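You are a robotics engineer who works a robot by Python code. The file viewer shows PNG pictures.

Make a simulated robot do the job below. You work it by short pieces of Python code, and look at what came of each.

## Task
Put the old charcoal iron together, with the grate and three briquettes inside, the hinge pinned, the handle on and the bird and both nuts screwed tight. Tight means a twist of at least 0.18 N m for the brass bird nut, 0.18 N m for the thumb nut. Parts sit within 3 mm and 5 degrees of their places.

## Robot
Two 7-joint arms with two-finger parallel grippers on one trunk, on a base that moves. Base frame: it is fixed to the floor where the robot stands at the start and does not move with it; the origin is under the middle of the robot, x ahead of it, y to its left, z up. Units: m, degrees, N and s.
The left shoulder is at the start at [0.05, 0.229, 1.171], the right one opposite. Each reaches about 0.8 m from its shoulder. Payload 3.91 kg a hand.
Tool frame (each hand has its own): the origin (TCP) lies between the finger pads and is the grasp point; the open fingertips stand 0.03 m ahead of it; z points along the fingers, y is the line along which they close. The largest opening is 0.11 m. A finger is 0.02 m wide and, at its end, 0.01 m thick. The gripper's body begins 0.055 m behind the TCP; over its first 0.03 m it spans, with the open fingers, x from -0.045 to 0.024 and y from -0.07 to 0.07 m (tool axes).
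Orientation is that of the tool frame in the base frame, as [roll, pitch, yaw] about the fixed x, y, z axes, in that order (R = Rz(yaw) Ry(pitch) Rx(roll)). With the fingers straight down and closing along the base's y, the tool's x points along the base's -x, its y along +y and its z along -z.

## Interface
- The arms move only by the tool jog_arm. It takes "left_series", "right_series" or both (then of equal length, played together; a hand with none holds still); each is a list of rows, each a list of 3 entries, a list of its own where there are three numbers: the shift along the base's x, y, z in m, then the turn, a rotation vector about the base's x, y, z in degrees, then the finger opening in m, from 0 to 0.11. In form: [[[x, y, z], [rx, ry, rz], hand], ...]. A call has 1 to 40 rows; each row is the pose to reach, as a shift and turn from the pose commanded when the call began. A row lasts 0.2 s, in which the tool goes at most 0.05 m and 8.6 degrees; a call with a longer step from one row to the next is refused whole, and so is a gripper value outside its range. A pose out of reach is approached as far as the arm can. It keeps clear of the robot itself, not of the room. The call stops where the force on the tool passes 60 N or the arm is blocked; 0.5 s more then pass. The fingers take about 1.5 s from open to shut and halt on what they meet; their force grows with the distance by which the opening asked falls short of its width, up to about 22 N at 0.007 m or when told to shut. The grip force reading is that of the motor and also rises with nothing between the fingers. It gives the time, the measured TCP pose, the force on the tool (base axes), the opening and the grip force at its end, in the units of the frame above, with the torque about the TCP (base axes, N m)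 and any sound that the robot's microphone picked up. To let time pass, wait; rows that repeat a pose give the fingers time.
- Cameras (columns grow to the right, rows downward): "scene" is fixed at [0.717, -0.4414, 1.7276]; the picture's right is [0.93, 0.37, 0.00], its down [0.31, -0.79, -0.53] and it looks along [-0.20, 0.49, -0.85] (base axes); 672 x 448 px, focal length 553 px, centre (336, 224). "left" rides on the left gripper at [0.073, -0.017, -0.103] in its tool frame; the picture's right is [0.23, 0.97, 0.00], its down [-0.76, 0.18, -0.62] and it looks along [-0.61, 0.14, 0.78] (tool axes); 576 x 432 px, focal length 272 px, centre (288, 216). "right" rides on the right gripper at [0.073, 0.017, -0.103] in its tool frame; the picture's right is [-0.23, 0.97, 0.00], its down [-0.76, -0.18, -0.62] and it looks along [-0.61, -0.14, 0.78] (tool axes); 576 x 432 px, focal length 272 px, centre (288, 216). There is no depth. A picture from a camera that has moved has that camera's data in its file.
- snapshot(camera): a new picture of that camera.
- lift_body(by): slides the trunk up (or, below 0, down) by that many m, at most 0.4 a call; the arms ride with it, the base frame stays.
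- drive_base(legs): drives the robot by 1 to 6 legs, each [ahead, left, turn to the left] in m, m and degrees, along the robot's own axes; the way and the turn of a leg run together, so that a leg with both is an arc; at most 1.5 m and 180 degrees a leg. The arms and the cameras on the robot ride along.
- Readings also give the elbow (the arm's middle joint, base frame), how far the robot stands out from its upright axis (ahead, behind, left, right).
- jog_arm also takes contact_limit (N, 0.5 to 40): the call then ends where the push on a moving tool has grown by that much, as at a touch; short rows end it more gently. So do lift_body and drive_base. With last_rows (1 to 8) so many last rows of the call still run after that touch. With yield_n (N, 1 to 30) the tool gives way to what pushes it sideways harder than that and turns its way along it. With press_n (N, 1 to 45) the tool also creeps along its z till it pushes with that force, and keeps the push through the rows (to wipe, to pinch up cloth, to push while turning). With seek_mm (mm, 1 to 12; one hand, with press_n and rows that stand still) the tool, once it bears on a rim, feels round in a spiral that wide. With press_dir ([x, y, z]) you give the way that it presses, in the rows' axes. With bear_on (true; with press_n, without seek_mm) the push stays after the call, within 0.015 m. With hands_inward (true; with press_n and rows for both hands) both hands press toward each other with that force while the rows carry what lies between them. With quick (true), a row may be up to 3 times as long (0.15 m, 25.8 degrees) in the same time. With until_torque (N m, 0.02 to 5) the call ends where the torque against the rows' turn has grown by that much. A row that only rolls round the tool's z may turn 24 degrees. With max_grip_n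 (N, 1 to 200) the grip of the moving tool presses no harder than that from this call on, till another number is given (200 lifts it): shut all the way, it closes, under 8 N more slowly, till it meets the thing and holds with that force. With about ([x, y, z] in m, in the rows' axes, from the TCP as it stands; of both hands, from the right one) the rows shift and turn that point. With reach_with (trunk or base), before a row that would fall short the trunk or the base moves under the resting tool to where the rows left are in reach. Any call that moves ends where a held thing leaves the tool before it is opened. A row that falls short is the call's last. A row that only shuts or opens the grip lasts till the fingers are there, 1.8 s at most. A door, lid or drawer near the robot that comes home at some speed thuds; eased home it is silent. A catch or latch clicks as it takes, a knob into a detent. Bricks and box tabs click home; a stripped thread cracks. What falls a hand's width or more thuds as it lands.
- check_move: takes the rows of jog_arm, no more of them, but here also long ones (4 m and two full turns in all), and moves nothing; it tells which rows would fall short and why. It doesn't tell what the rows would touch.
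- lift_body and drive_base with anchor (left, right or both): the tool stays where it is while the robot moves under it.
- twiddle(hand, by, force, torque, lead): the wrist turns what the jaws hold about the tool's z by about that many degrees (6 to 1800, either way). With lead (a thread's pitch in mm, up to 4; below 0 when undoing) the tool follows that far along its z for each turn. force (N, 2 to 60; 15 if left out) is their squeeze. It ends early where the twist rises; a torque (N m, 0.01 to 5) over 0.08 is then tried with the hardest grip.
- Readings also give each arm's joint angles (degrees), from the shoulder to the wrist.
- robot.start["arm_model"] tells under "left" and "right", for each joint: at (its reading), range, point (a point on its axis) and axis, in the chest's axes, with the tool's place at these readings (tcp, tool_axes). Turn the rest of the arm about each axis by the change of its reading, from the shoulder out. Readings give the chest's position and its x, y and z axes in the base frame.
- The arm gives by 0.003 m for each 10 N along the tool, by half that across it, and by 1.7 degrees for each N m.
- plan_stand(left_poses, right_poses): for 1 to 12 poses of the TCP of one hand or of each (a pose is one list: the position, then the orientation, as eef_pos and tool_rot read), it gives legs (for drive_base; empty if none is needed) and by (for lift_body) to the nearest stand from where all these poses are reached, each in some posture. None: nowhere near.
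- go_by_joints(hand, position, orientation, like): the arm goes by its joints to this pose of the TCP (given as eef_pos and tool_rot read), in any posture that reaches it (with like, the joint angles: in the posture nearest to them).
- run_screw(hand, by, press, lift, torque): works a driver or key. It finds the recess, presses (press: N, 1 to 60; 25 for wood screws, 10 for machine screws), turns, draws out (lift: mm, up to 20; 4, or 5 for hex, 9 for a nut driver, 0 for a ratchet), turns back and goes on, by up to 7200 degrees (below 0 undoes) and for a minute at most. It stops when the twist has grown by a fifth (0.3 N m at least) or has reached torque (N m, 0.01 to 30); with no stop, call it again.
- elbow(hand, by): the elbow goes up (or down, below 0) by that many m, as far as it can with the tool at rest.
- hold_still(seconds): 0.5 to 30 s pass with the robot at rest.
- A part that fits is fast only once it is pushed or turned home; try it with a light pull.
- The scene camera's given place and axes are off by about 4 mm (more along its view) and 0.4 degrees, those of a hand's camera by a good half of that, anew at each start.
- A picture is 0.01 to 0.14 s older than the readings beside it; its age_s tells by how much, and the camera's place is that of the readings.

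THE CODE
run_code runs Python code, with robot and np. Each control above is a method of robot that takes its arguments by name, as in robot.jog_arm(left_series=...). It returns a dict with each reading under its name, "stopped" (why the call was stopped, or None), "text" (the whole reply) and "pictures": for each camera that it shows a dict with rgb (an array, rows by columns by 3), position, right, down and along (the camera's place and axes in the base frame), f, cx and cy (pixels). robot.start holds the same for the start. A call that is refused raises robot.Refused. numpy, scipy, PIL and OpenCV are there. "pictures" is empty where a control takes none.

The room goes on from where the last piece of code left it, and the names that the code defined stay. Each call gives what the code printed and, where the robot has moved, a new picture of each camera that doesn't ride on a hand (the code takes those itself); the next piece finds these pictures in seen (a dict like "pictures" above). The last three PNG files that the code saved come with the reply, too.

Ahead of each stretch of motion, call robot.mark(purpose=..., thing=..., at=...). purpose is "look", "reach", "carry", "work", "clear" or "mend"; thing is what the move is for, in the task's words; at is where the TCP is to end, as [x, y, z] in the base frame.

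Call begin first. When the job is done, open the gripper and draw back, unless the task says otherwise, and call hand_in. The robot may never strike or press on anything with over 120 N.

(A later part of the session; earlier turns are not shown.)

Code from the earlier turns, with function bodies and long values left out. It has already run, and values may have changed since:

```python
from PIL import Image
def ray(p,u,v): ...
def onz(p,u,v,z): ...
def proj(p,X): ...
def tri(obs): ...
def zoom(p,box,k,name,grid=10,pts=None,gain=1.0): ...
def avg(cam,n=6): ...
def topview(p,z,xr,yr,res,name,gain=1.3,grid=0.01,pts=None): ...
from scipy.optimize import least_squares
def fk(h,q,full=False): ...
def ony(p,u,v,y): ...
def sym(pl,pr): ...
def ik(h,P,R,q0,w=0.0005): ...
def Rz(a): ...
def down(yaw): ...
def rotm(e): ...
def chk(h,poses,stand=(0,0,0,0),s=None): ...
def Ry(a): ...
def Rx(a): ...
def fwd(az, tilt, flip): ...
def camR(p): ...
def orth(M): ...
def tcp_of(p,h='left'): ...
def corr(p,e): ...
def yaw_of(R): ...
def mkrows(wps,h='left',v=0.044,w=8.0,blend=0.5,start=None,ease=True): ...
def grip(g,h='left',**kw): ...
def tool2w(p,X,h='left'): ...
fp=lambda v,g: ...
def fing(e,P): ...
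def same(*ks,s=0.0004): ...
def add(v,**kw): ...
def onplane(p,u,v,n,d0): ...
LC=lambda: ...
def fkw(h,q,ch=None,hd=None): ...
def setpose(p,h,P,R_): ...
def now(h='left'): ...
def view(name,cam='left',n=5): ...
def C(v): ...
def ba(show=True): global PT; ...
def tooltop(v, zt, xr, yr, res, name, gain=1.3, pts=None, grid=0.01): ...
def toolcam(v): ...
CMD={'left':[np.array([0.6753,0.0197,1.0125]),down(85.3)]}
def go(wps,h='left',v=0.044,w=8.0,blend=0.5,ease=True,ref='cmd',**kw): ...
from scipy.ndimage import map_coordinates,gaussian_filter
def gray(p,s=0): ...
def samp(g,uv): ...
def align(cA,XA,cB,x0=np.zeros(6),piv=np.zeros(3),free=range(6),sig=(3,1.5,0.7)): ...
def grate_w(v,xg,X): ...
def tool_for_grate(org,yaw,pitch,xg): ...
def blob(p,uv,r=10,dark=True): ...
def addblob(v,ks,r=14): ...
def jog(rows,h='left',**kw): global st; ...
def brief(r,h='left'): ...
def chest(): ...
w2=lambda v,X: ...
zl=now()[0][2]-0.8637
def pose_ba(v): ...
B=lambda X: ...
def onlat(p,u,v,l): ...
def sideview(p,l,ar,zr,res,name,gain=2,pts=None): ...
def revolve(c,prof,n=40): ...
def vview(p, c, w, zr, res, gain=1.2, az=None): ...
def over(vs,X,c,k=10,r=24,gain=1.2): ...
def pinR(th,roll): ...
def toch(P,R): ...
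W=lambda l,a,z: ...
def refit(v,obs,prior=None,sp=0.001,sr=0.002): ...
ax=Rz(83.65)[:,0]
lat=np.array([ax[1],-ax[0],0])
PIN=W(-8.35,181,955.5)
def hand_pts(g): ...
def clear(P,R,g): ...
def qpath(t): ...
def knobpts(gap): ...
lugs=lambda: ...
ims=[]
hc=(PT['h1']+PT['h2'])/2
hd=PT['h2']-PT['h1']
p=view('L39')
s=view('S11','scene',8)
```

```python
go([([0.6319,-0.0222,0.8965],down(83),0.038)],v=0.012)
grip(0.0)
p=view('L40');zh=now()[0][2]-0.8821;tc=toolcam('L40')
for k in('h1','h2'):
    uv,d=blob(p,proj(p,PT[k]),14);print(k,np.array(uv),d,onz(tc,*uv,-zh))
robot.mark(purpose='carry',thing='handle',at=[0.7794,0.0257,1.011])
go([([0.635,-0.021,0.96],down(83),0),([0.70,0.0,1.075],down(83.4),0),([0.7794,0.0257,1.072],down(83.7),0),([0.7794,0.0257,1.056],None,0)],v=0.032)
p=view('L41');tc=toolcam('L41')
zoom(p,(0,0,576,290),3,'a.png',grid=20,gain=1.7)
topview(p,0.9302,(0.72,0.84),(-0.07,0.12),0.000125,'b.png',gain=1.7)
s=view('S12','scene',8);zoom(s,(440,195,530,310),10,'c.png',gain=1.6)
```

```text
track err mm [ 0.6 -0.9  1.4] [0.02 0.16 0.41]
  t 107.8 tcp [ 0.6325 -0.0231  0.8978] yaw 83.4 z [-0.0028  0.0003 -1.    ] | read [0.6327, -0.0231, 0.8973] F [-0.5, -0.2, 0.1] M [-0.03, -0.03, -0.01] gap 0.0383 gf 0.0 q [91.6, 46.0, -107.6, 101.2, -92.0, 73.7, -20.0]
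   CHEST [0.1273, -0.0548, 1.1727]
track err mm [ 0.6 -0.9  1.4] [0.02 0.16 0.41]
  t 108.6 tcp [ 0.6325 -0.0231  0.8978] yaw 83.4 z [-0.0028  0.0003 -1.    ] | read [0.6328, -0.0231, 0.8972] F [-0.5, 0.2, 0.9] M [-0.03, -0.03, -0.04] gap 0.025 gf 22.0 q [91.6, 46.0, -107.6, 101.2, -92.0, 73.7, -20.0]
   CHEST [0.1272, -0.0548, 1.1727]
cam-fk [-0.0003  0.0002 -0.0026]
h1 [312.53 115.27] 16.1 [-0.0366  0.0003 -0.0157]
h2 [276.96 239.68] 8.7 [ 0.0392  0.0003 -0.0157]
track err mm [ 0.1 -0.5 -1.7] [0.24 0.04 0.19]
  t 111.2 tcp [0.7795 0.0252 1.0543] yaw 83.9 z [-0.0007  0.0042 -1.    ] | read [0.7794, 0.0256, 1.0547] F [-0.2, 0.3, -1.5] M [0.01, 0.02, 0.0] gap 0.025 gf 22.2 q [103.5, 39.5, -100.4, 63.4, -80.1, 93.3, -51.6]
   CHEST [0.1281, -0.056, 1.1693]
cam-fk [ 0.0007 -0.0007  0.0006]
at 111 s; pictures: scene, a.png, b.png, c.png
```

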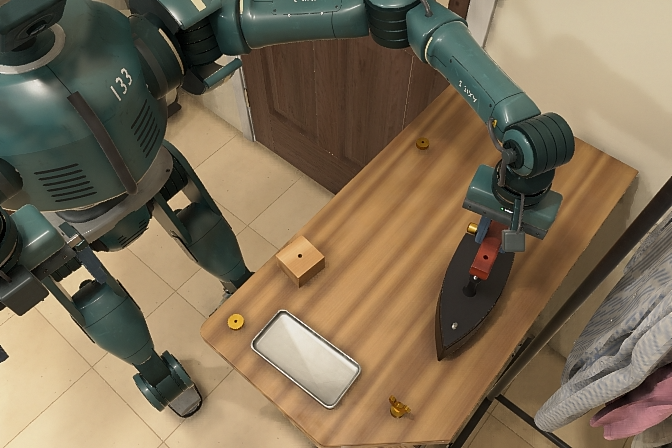

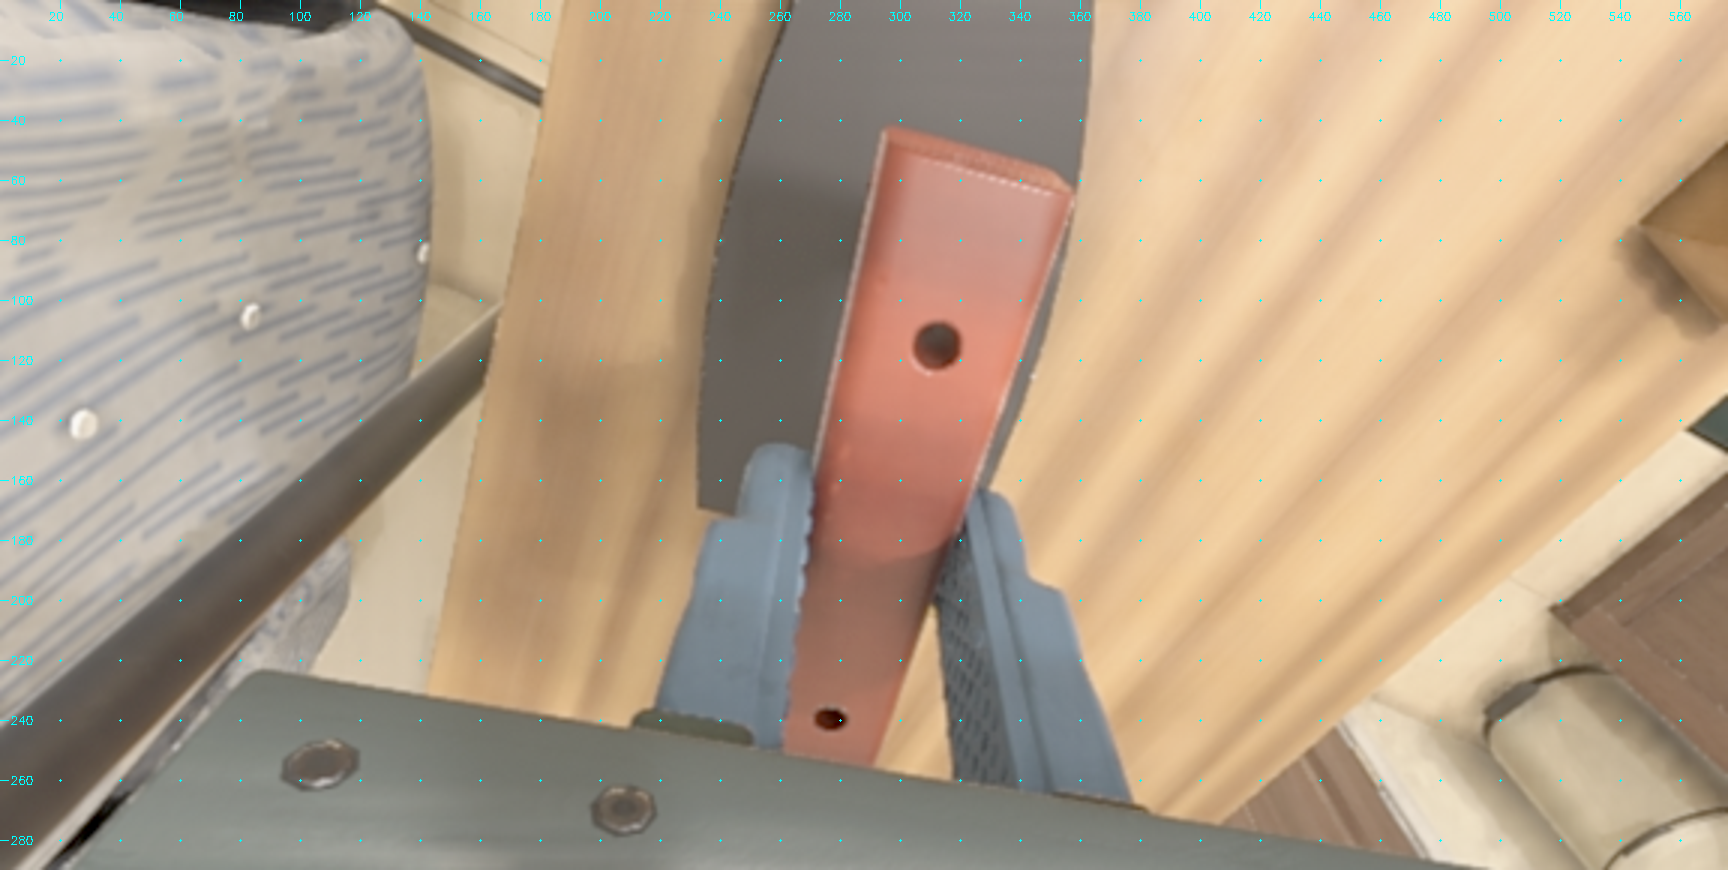

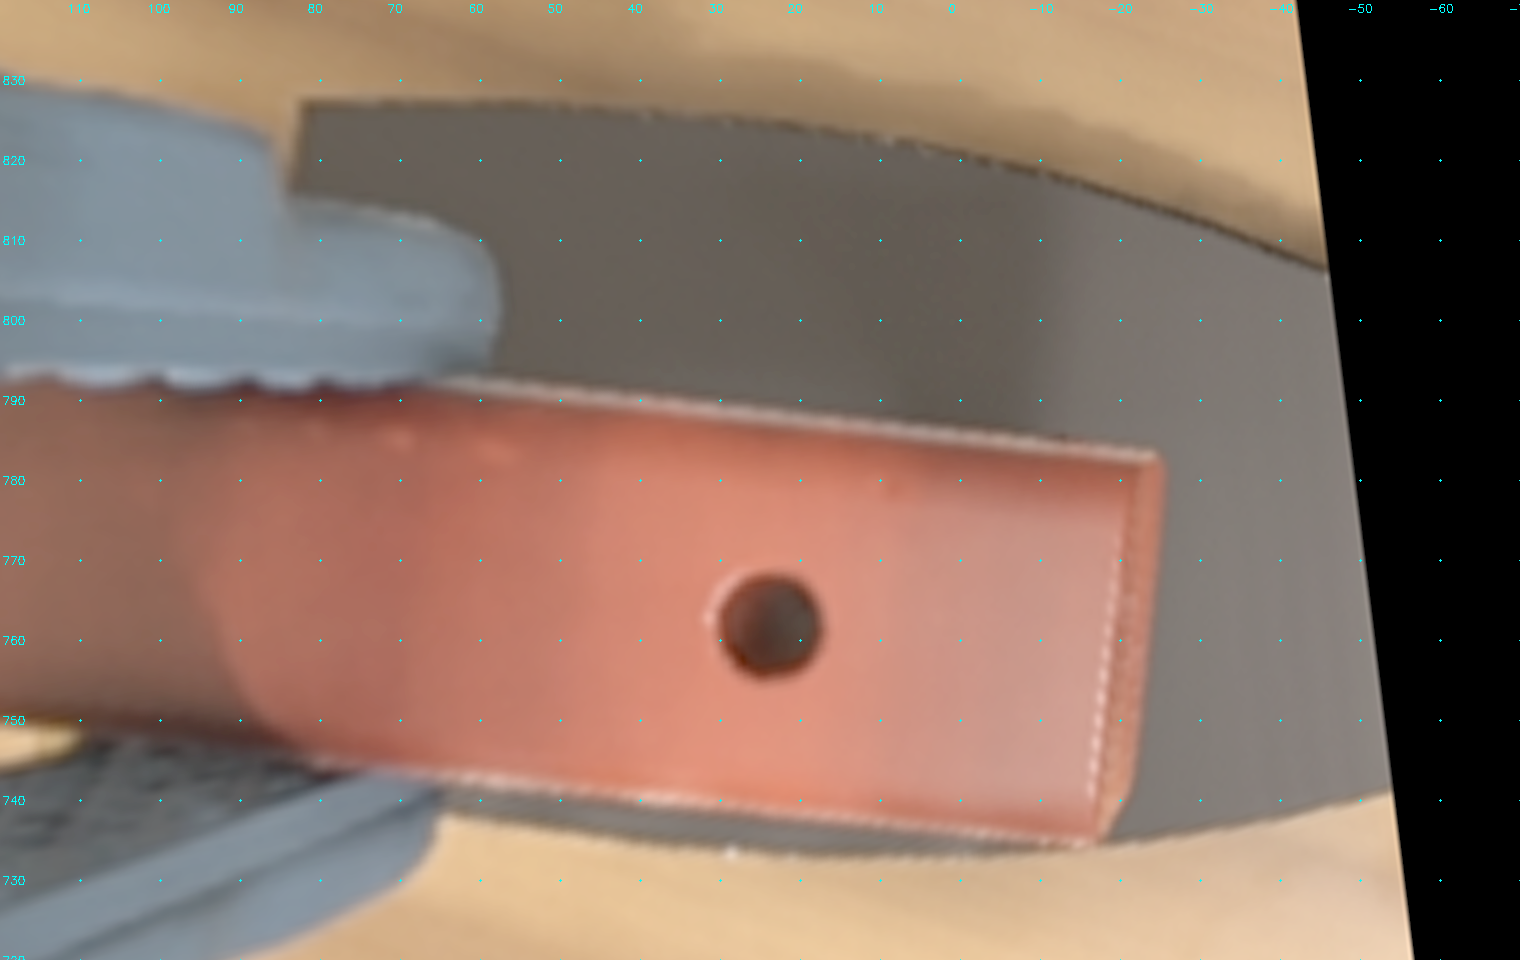

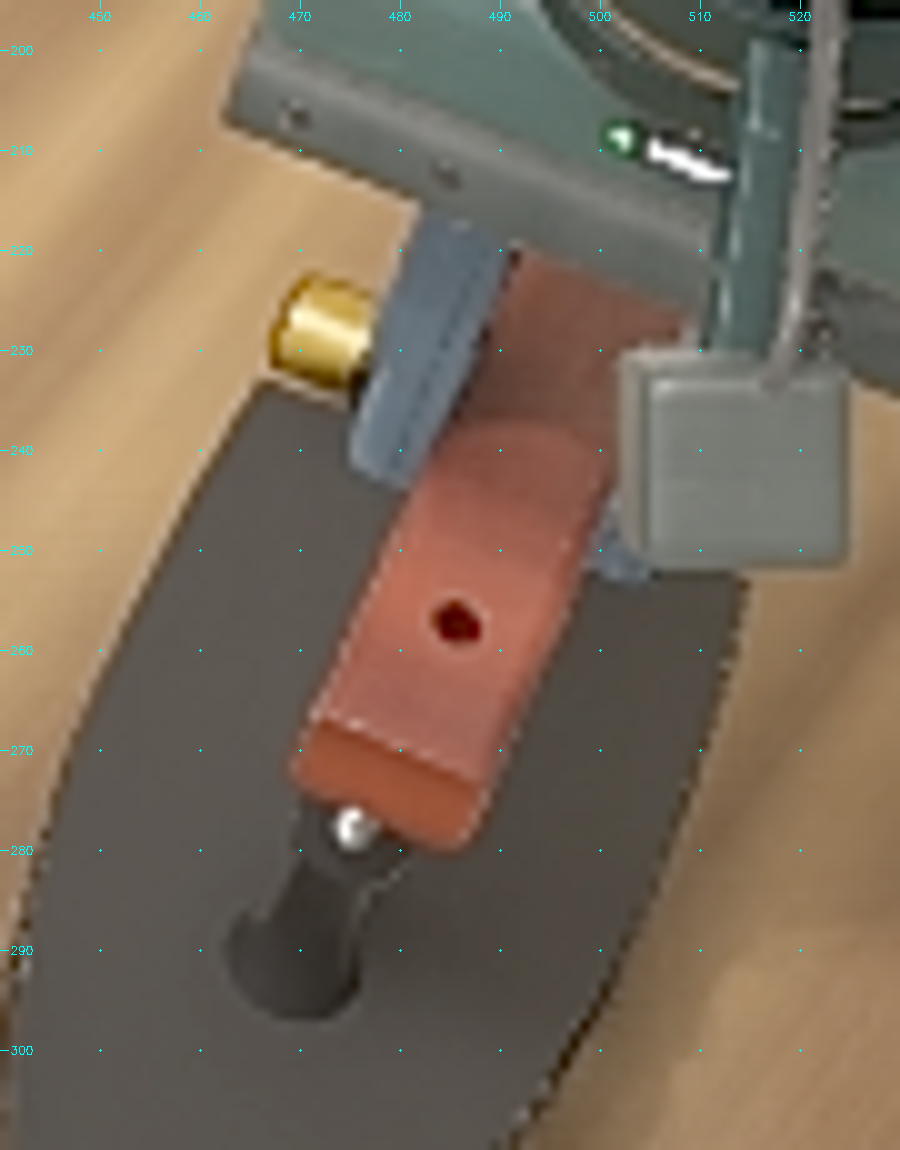

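```python
def edge(p,X0,n,half=0.003):
    t=np.linspace(-half,half,121);g=p['rgb'][...,0].astype(float)
    a=samp(g,proj(p,np.array(X0)+t[:,None]*np.array(n)));d=abs(np.gradient(gaussian_filter(a,3)));w=np.where(d>0.6*d.max(),d,0)
    return np.array(X0)+np.array(n)*(w@t)/w.sum()
t22=toolcam('L22');Ys=np.array([-55,-45,-35,-25,-15,-5,5,15,25,35,45,60,70,80,90,100,110,120])*1e-3
hw0=np.interp(Ys,[-.062,-.01,.03,.06,.08,.1,.137],[.043,.0457,.0425,.0365,.030,.0215,.001])
near=np.array([-edge(t22,[-h,y,-zl],[1,0,0],0.0015)[0] for h,y in zip(hw0,Ys)]);far=np.array([edge(t22,[h,y,-zl],[1,0,0])[0] for h,y in zip(hw0,Ys)])
n21=np.array([-edge(toolcam('L21'),[-h,y,-zl],[1,0,0])[0] for h,y in zip(hw0,Ys)])
print(np.c_[Ys,near,far,n21]*1000)
cf=np.polyfit(Ys,n21-0.0005,4)
def lidfit(p,c0,yaw0,near_r,far_r,rear):
    a0=Rz(yaw0)[:,0];l0=np.array([a0[1],-a0[0],0]);c0=np.array(c0)
    pts=[(edge(p,c0-y*a0+sg*np.polyval(cf,y)*l0,l0,0.002),sg) for sg,rg in((-1,near_r),(1,far_r)) for y in rg]
    rp=[edge(p,c0+0.062*a0+l*l0,a0) for l in rear]
    def f(x):
        a=Rz(x[2])[:,0];l=np.array([a[1],-a[0],0]);c=np.r_[x[:2],c0[2]]
        return [((X-c)@l*sg-np.polyval(cf,-(X-c)@a)-x[3])*1000 for X,sg in pts]+[((X-c)@a-0.062)*1000 for X in rp]
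    r=least_squares(f,[c0[0],c0[1],yaw0,0],loss='soft_l1',f_scale=0.3,x_scale=[.001,.001,1,.001]);print(r.x,r.fun.round(1));return r.x
lidfit(p,[0.7794,0.0257,0.9302],83.75,np.r_[-0.03:0.005:0.006,0.05:0.075:0.005],np.r_[-0.055:0.06:0.008],[0.034,0.037,0.04])
P,R_=now();print('handle centre',P+R_@[-0.0005,0.0001,0.036],'front hole',P+R_@[0.037,0.0001,0.0144],onz(s,*blob(s,(485.7,257.2),5)[0],P[2]-0.0144+0.0005))
print([np.array(blob(p,uv,14)[0]) for uv in ((312.5,115),(277,239.7))])
```

```text
[[-55.      44.5192  43.0425  44.2335]
 [-45.      44.9644  44.1916  45.0076]
 [-35.      45.8031  44.6198  45.8365]
 [-25.      46.1205  44.9184  45.9501]
 [-15.      46.5153  45.3025  46.2528]
 [ -5.      46.4687  45.6151  46.2862]
 [  5.      45.3358  45.5607  45.9135]
 [ 15.      44.597   44.909   45.2677]
 [ 25.      44.2122  43.6738  44.2062]
 [ 35.      42.7779  42.3738  42.5608]
 [ 45.      40.7457  40.2092  40.41  ]
 [ 60.      36.4811  39.1975  36.7575]
 [ 70.      33.6025  35.4516  33.6392]
 [ 80.      30.3463  27.8869  29.676 ]
 [ 90.      27.022   23.4081  25.8138]
 [100.      22.3135  23.104   21.4109]
 [110.      16.908   17.085   16.4102]
 [120.      11.0363  11.9764  11.0118]]
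[ 0.779   0.0247 84.3445  0.0002] [-0.7 -0.8 -0.8 -0.5 -0.1 -0.3  0.5  0.8  0.8  0.9  1.1 -0.6 -0.4 -0.1
 -0.1 -0.5 -0.3  0.   0.   0.2  0.2  0.2  0.4  0.2  0.   0.3  0.3  0.4
  0.3]
handle centre [0.7795 0.0258 1.0183] front hole [ 0.7755 -0.0115  1.0397] [ 0.776  -0.0113  1.0404]
[array([312.59, 115.21]), array([276.91, 239.81])]
at 111 s; pictures: none, as the robot has not moved
```

```python
d=np.array([-0.0005,-0.0004,0])
rows=[[(d+[0,0,-z/1000]).tolist(),[0,0,0],0] for z in (1,3,5,7,9,11,13,16,20,25,30,35,39,42,44,46,47.5)]
jog(rows,contact_limit=3.5)
p=view('L42');zoom(p,(200,20,400,260),5,'a.png',gain=1.5)
print([np.array(blob(p,uv,14)[0]) for uv in ((312.5,115),(277,239.7))])
s=view('S13','scene',8);zoom(s,(440,195,530,310),10,'c.png',gain=1.6)
```

```text
track err mm [-0.   0.2  0. ] [ 0.13 -0.07  0.28]
  t 115.0 tcp [0.7789 0.0255 1.012 ] yaw 84.0 z [ 0.0012  0.0023 -1.    ] | read [0.7786, 0.0248, 1.0113] F [-0.1, -0.4, 0.5] M [0.0, 0.01, 0.01] gap 0.025 gf 21.7 q [99.4, 40.6, -100.9, 65.5, -81.7, 88.7, -50.6]
   > stopped in row 16 (left hand): the force on the tool changed by as much as was asked; the commanded pose now lies on the row's line, as far along as the tool got
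   CHEST [0.128, -0.0561, 1.1693]
cam-fk [ 0.0001 -0.0019 -0.0006]
[array([313.31, 119.81]), array([280.51, 242.61])]
at 115 s; pictures: scene, a.png, c.png
```

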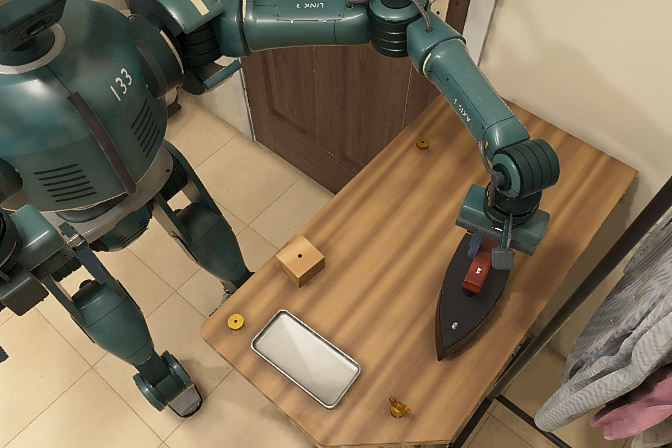

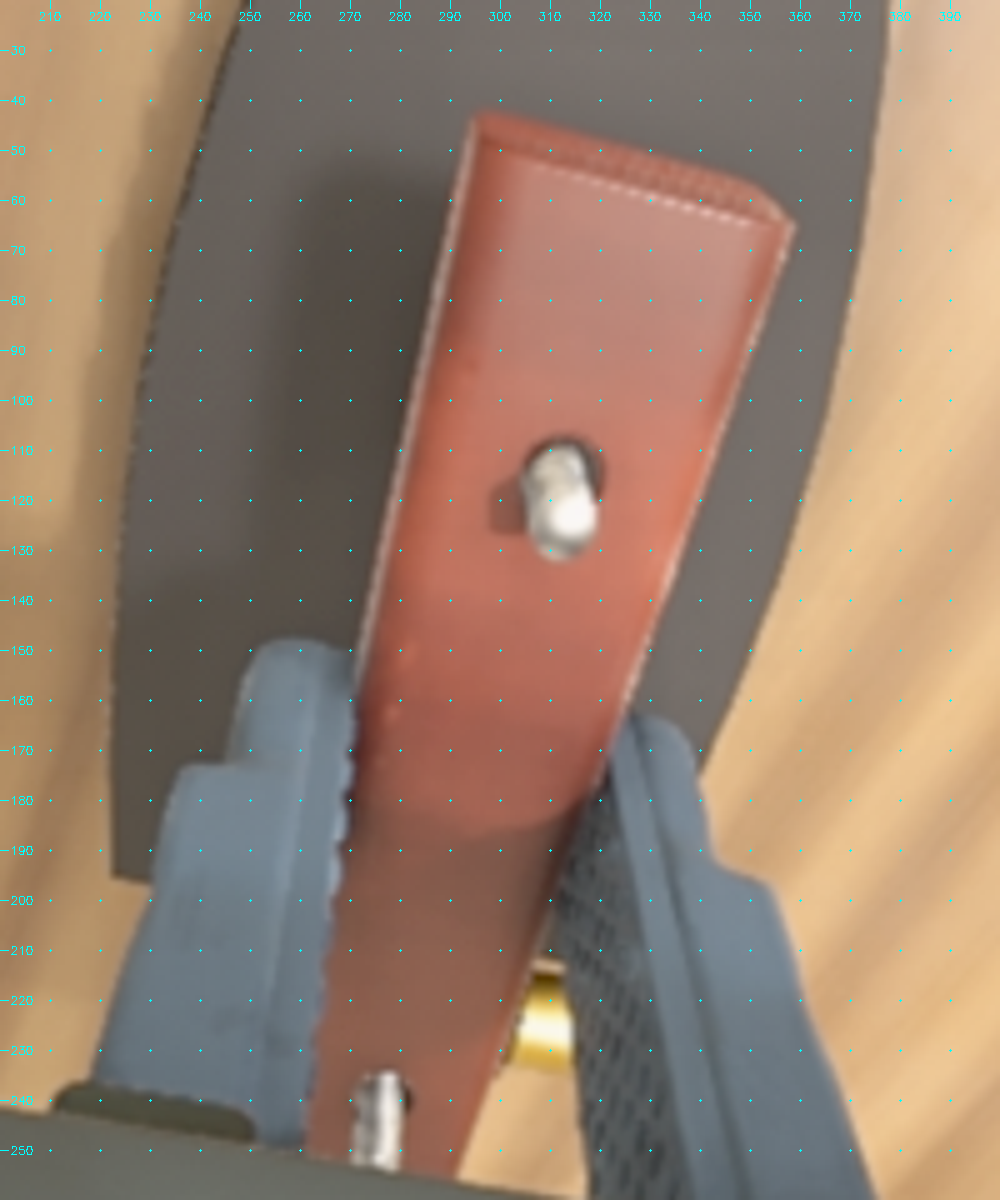

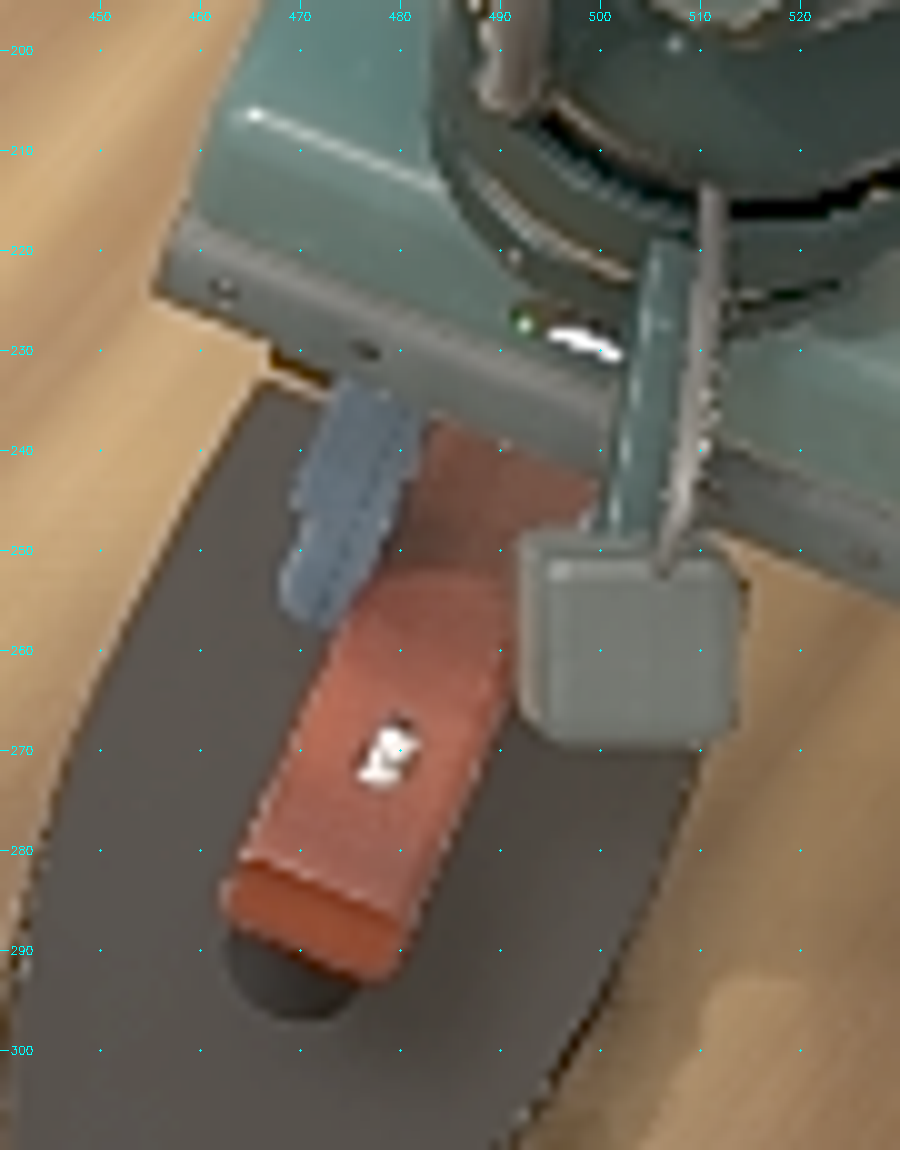

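```python
for nm,ob in dict(neck=[(C('L10'),129.5,156.5),(C('L22'),507.5,191.5)],basetop=[(C('L10'),135.7,152.5),(C('L22'),505,188.7)],back=[(C('L10'),119.5,167),(C('L22'),517,199)],comb=[(C('L10'),90,174),(C('L22'),538.5,194)],tail=[(C('L10'),137.5,183),(C('L22'),514.5,215)]).items(): print(nm,*tri(ob))
bc=[0.7285,-0.2155]
X=revolve(bc,[(0.0115,0.8602),(0.0115,0.872)])
Image.fromarray(np.vstack([over(['S0','L0','L1'],X,bc+[0.88],k=12,r=22),over(['L10','L11','L23'],X,bc+[0.885],k=6,r=44)])).save('a.png')
```

```text
neck [ 0.7276 -0.2102  0.8776] [[1.5, 0.6], [1.0, -0.4]]
basetop [ 0.7268 -0.2108  0.8716] [[0.0, 0.0], [0.0, -0.0]]
back [ 0.7278 -0.21    0.8919] [[1.0, 0.4], [0.7, -0.3]]
comb [ 0.7411 -0.2119  0.9035] [[-2.0, -0.6], [-1.4, 0.4]]
tail [ 0.7146 -0.2062  0.9031] [[-2.2, -0.9], [-1.5, 0.6]]
at 115 s; pictures: a.png
```

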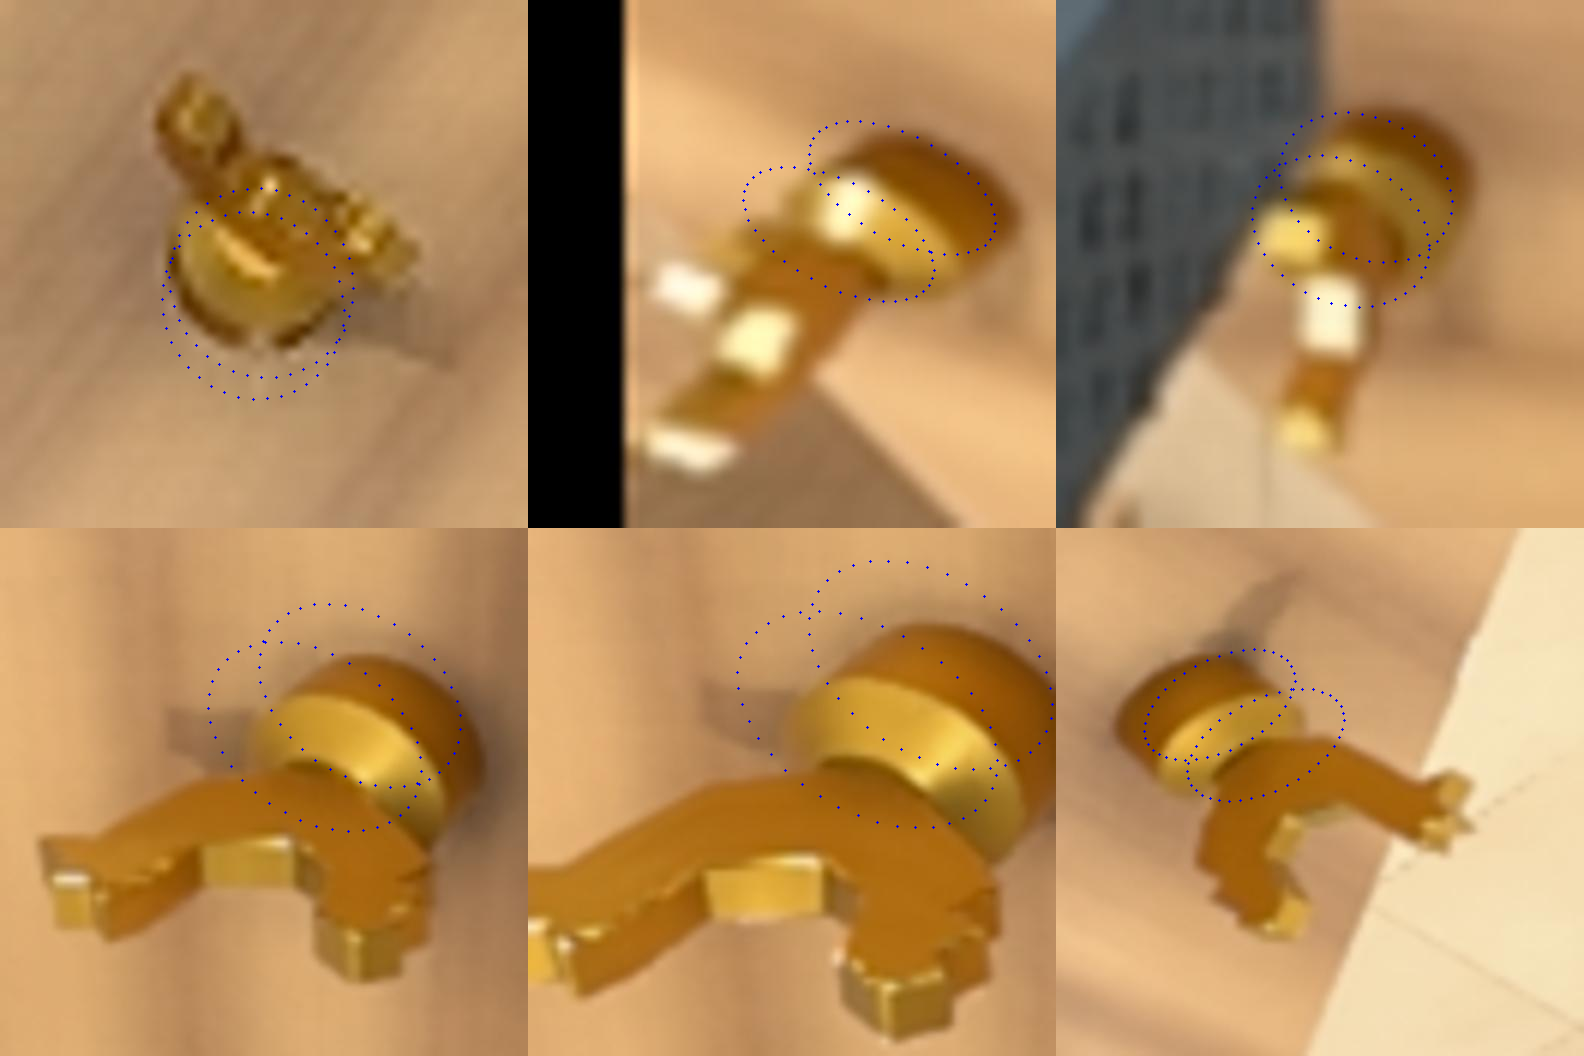

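```python
bc=[0.7268,-0.2108]
X=revolve(bc,[(0.0105,0.8602),(0.0105,0.8715)])
Image.fromarray(np.vstack([over(['S0','L0','L1'],X,bc+[0.88],k=12,r=22),over(['L10','L11','L23'],X,bc+[0.885],k=6,r=44)])).save('a.png')
Image.fromarray(np.hstack([topview(C(v),0.892,(0.70,0.755),(-0.235,-0.185),0.0001,None,gain=1.1,grid=0.005) for v in ('S0','L10','L1')])).save('b.png')
n_=Rz(-12+90)[:,0]
Image.fromarray(np.hstack([vview(C(v),np.r_[bc,0]+o*n_,0.028,(0.855,0.915),0.00008,az=-12) for v,o in (('L11',-0.0035),('L23',0.0035))])).save('c.png')
```

```text
at 115 s; pictures: a.png, b.png, c.png
```

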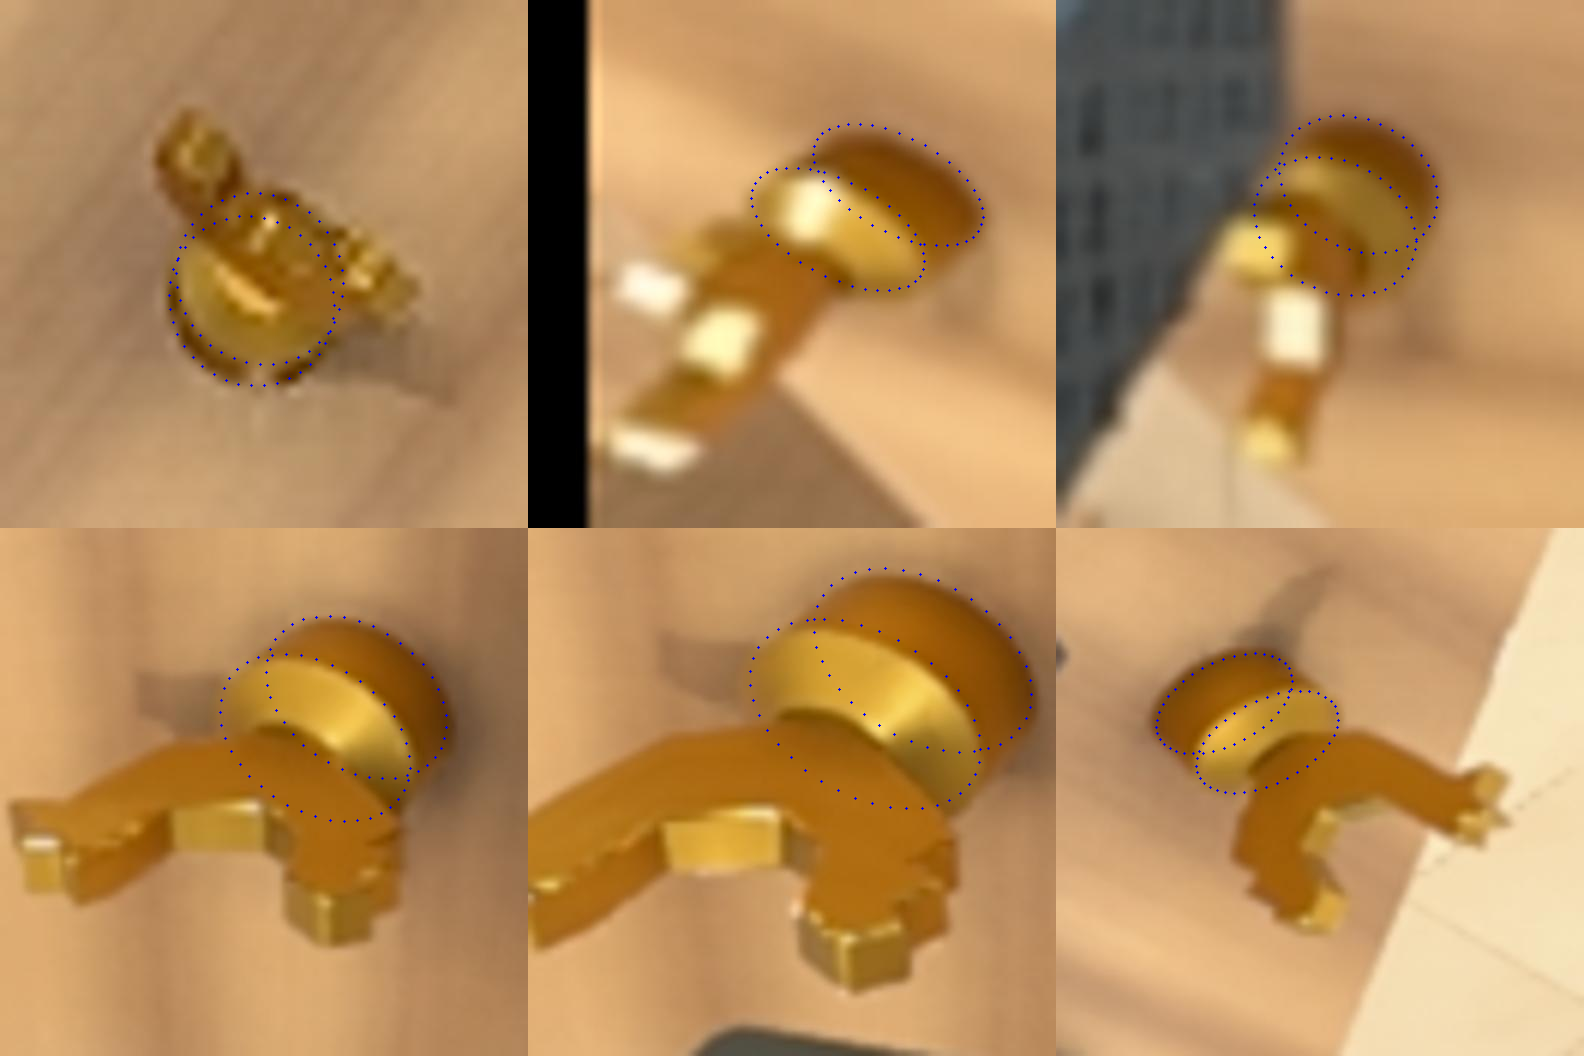

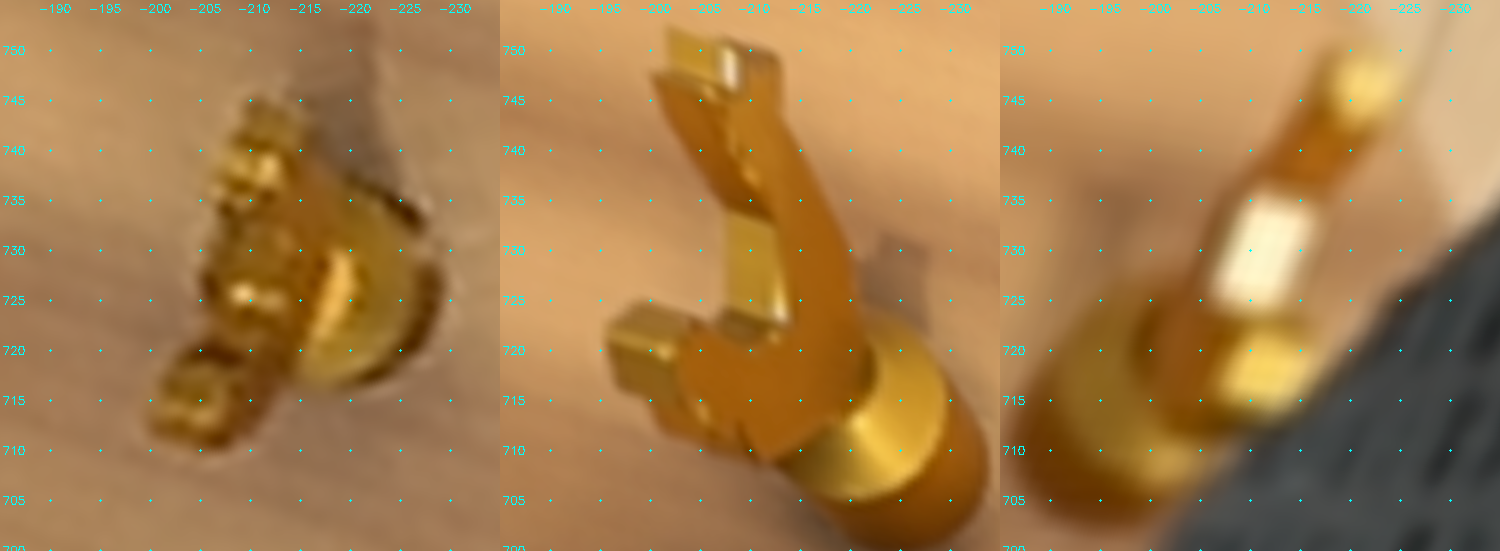

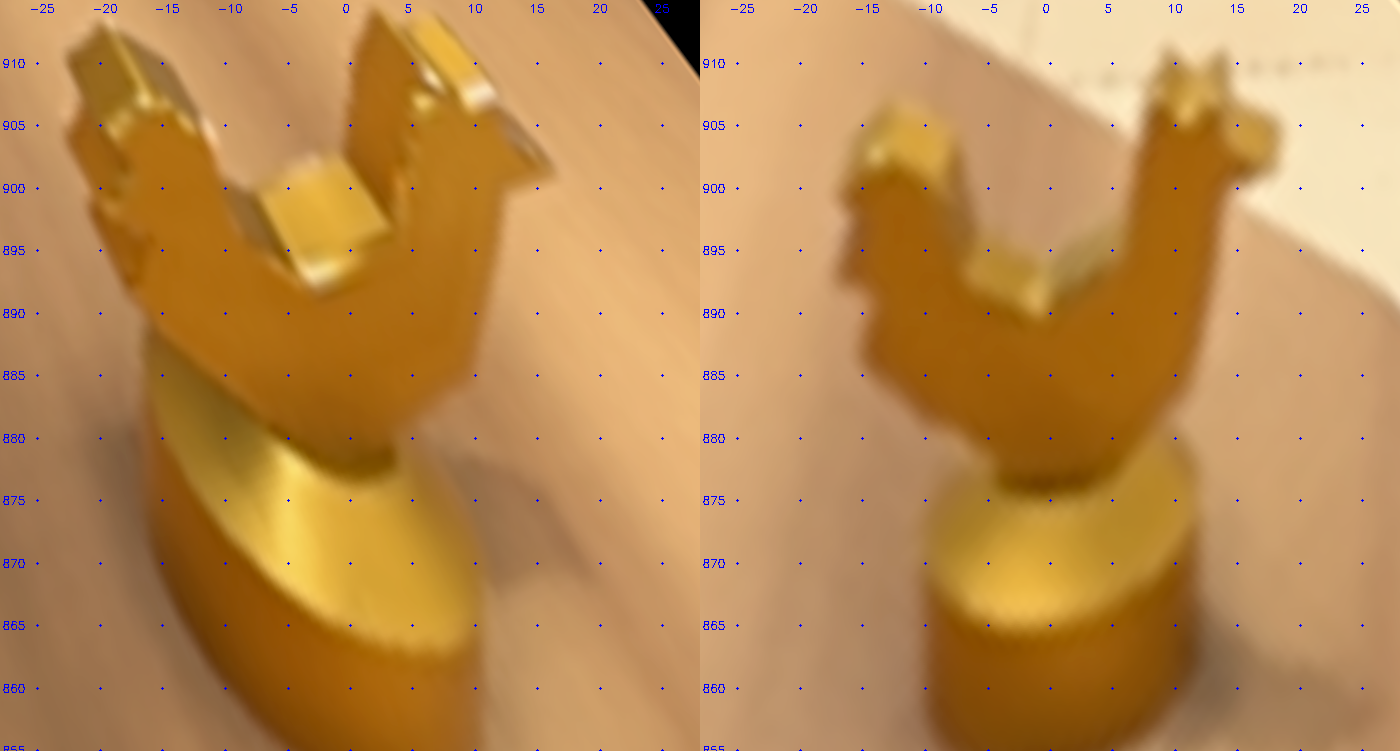

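```python
robot.mark(purpose='clear',thing='handle',at=[0.779,0.025,1.05])
grip(0.04)
robot.mark(purpose='reach',thing='brass bird nut',at=[bc[0],bc[1],0.9095])
go([([0.779,0.024,1.058],down(84),0.04),([0.745,-0.13,1.03],down(135),0.035),([bc[0],bc[1],0.985],down(168),0.03),([bc[0],bc[1],0.948],None,0.03)],v=0.035)
p=view('L43');zoom(p,(0,0,576,290),3,'a.png',grid=20,gain=1.5)
Image.fromarray(np.hstack([topview(p,z,(0.695,0.75),(-0.235,-0.185),0.0001,None,gain=1.1,grid=0.005,pts=revolve(bc,[(0.0105,z)])) for z in (0.8602,0.8715,0.9)])).save('b.png')
s=view('S14','scene',8);zoom(s,(425,210,525,365),8,'c.png',gain=1.6)
```

```text
track err mm [-0.4 -0.2 -0.1] [ 0.14 -0.06  0.18]
  t 115.5 tcp [0.7785 0.0251 1.0119] yaw 83.9 z [ 0.001   0.0025 -1.    ] | read [0.7786, 0.0248, 1.0112] F [0.8, 0.5, -0.2] M [-0.01, 0.02, 0.0] gap 0.0401 gf 0.0 q [99.4, 40.6, -100.9, 65.6, -81.7, 88.7, -50.6]
   CHEST [0.128, -0.0561, 1.1693]
track err mm [-1.4  0.9 -2.6] [0.09 0.16 0.24]
  t 118.7 tcp [ 0.7254 -0.2099  0.9454] yaw 168.2 z [-0.0029  0.0016 -1.    ] | read [0.7251, -0.2098, 0.946] F [0.1, -0.9, 0.4] M [0.01, -0.04, 0.01] gap 0.0311 gf 0.0 q [90.9, 4.1, -102.3, 40.7, -80.0, 82.9, 45.4]
   CHEST [0.1281, -0.056, 1.1693]
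cam-fk [ 0.0006 -0.0008 -0.0005]
at 119 s; pictures: scene, a.png, b.png, c.png
```

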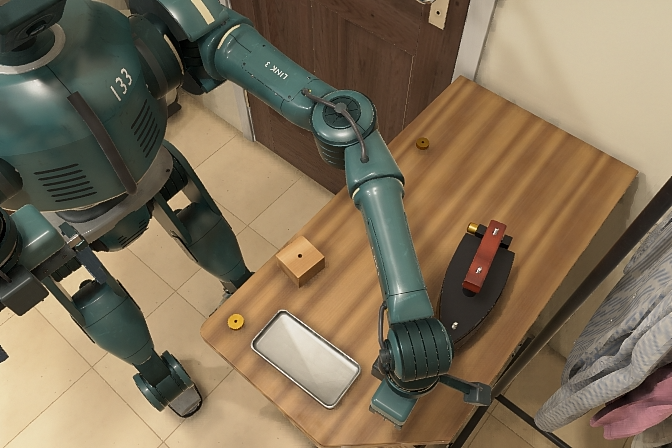

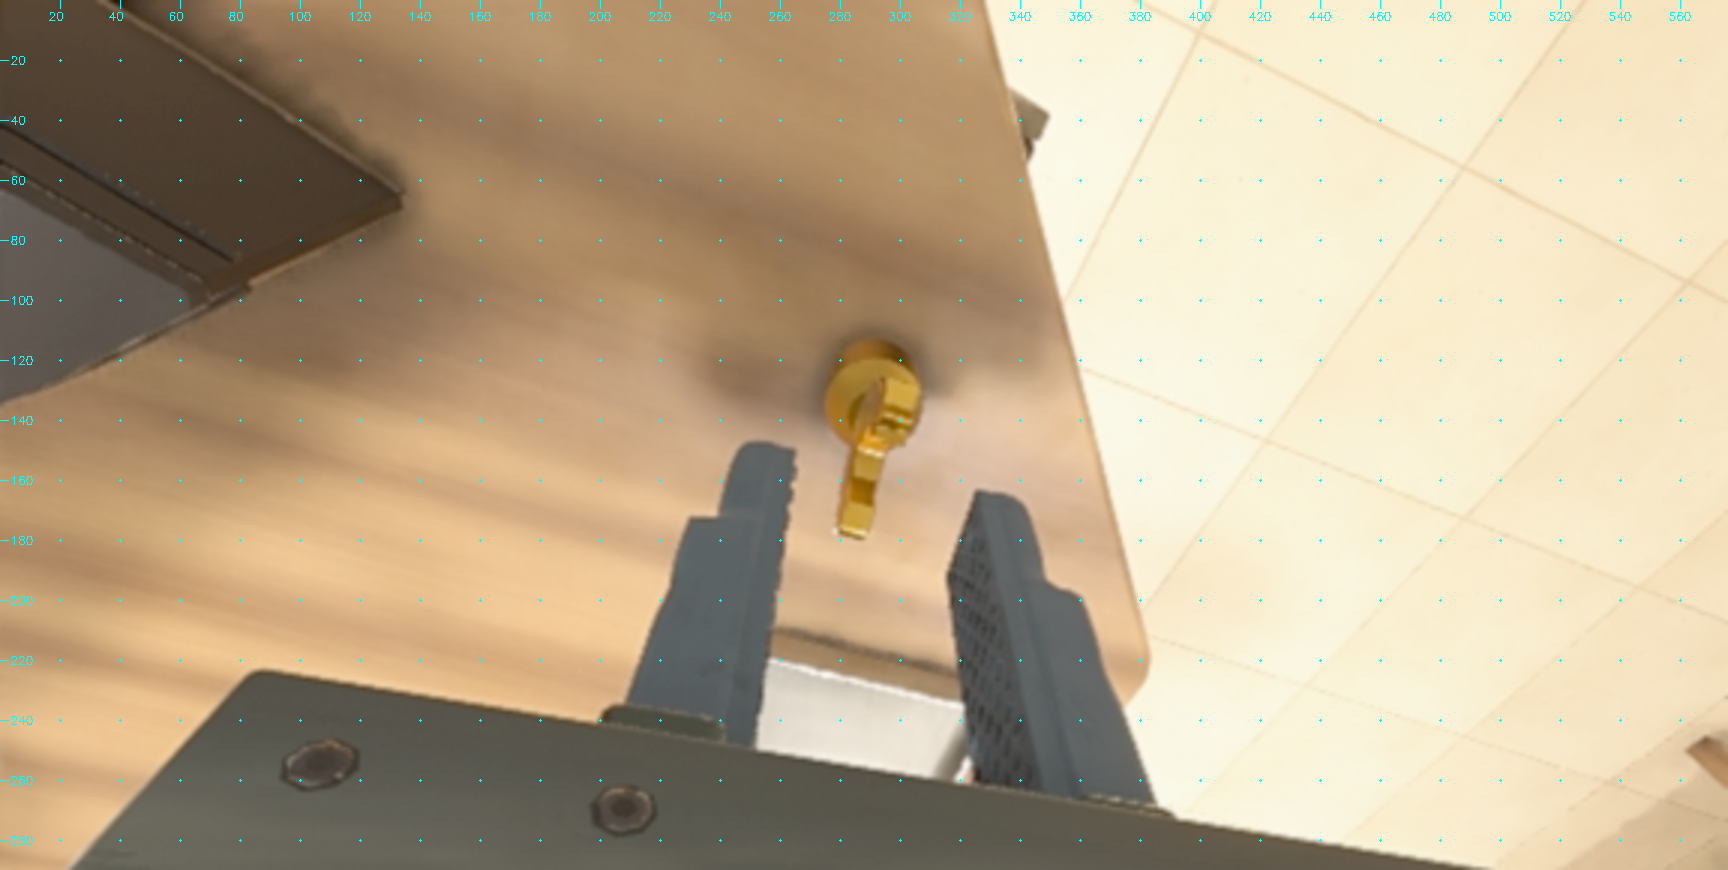

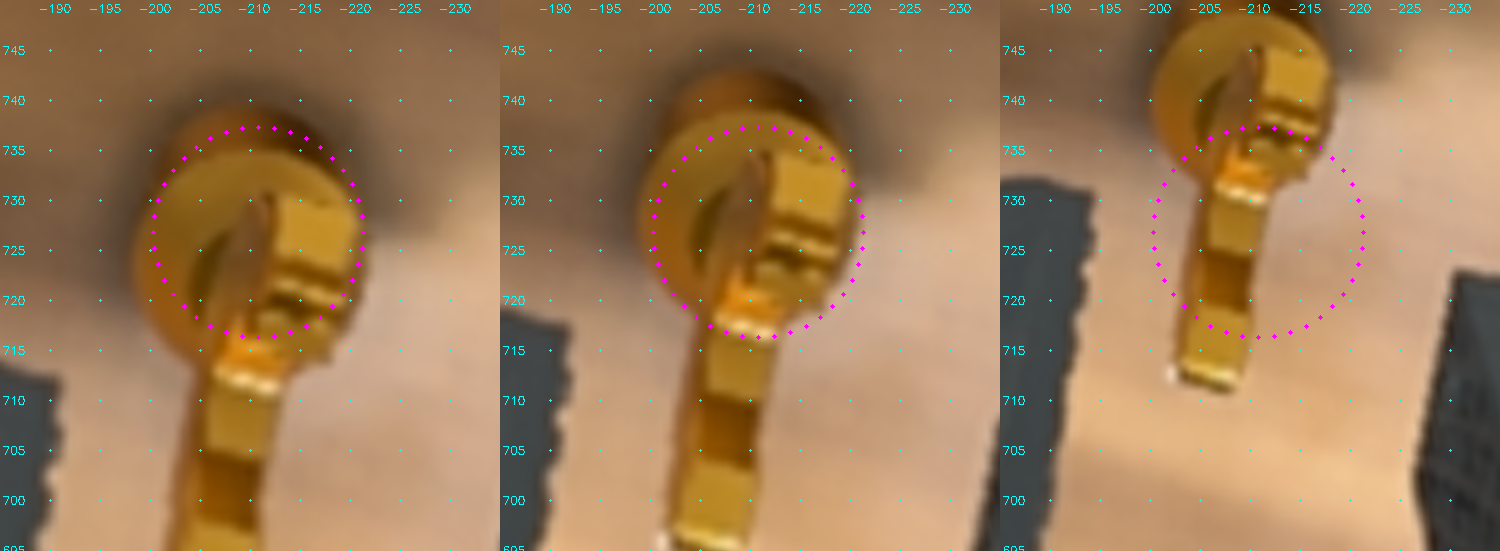

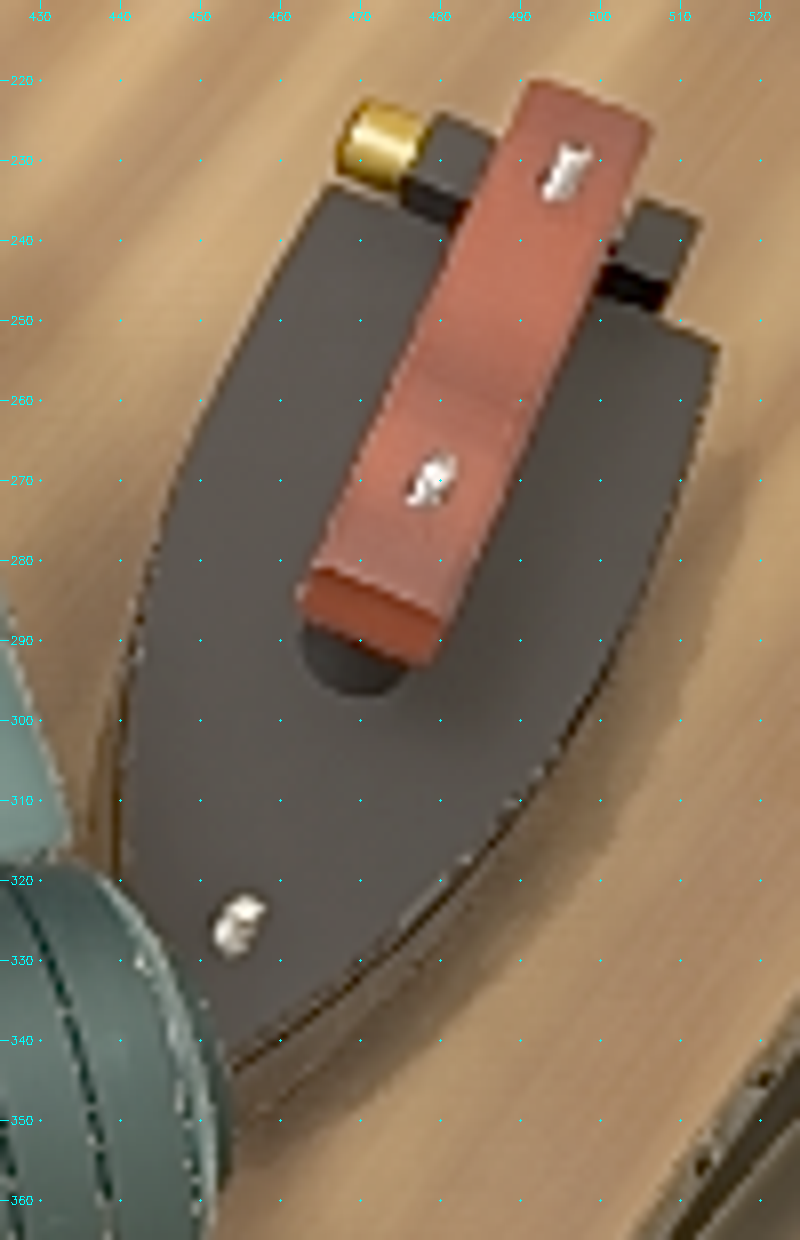

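```python
CMD['left'][0]=CMD['left'][0]+[-0.0006,0.0003,-0.002]
go([([0.7278,-0.2099,0.9095],down(168.3),0.02)],v=0.012)
p=view('L44');P,R_=now()
def circ(c,r): return [[c[0]+r*np.cos(a),c[1]+r*np.sin(a)] for a in np.linspace(0,2*np.pi,40,endpoint=False)]
Image.fromarray(np.hstack([tooltop('L44',P[2]-z,(-0.022,0.022),(-0.022,0.022),0.00007,None,gain=1.1,grid=0.005,pts=circ([0,0],0.011)) for z in (0.8602,0.8715)])).save('b.png')
```

```text
track err mm [-0.4 -0.5  2.2] [0.06 0.25 0.32]
  t 120.1 tcp [ 0.7274 -0.2104  0.9117] yaw 168.6 z [-0.0045  0.0011 -1.    ] | read [0.7275, -0.2098, 0.9121] F [-0.2, -0.4, -0.1] M [0.02, 0.02, 0.05] gap 0.0212 gf 0.0 q [87.4, 2.6, -103.0, 37.3, -80.9, 80.2, 44.1]
   CHEST [0.128, -0.0562, 1.1693]
cam-fk [-0.0006 -0.0014  0.0004]
at 120 s; pictures: scene, b.png
```

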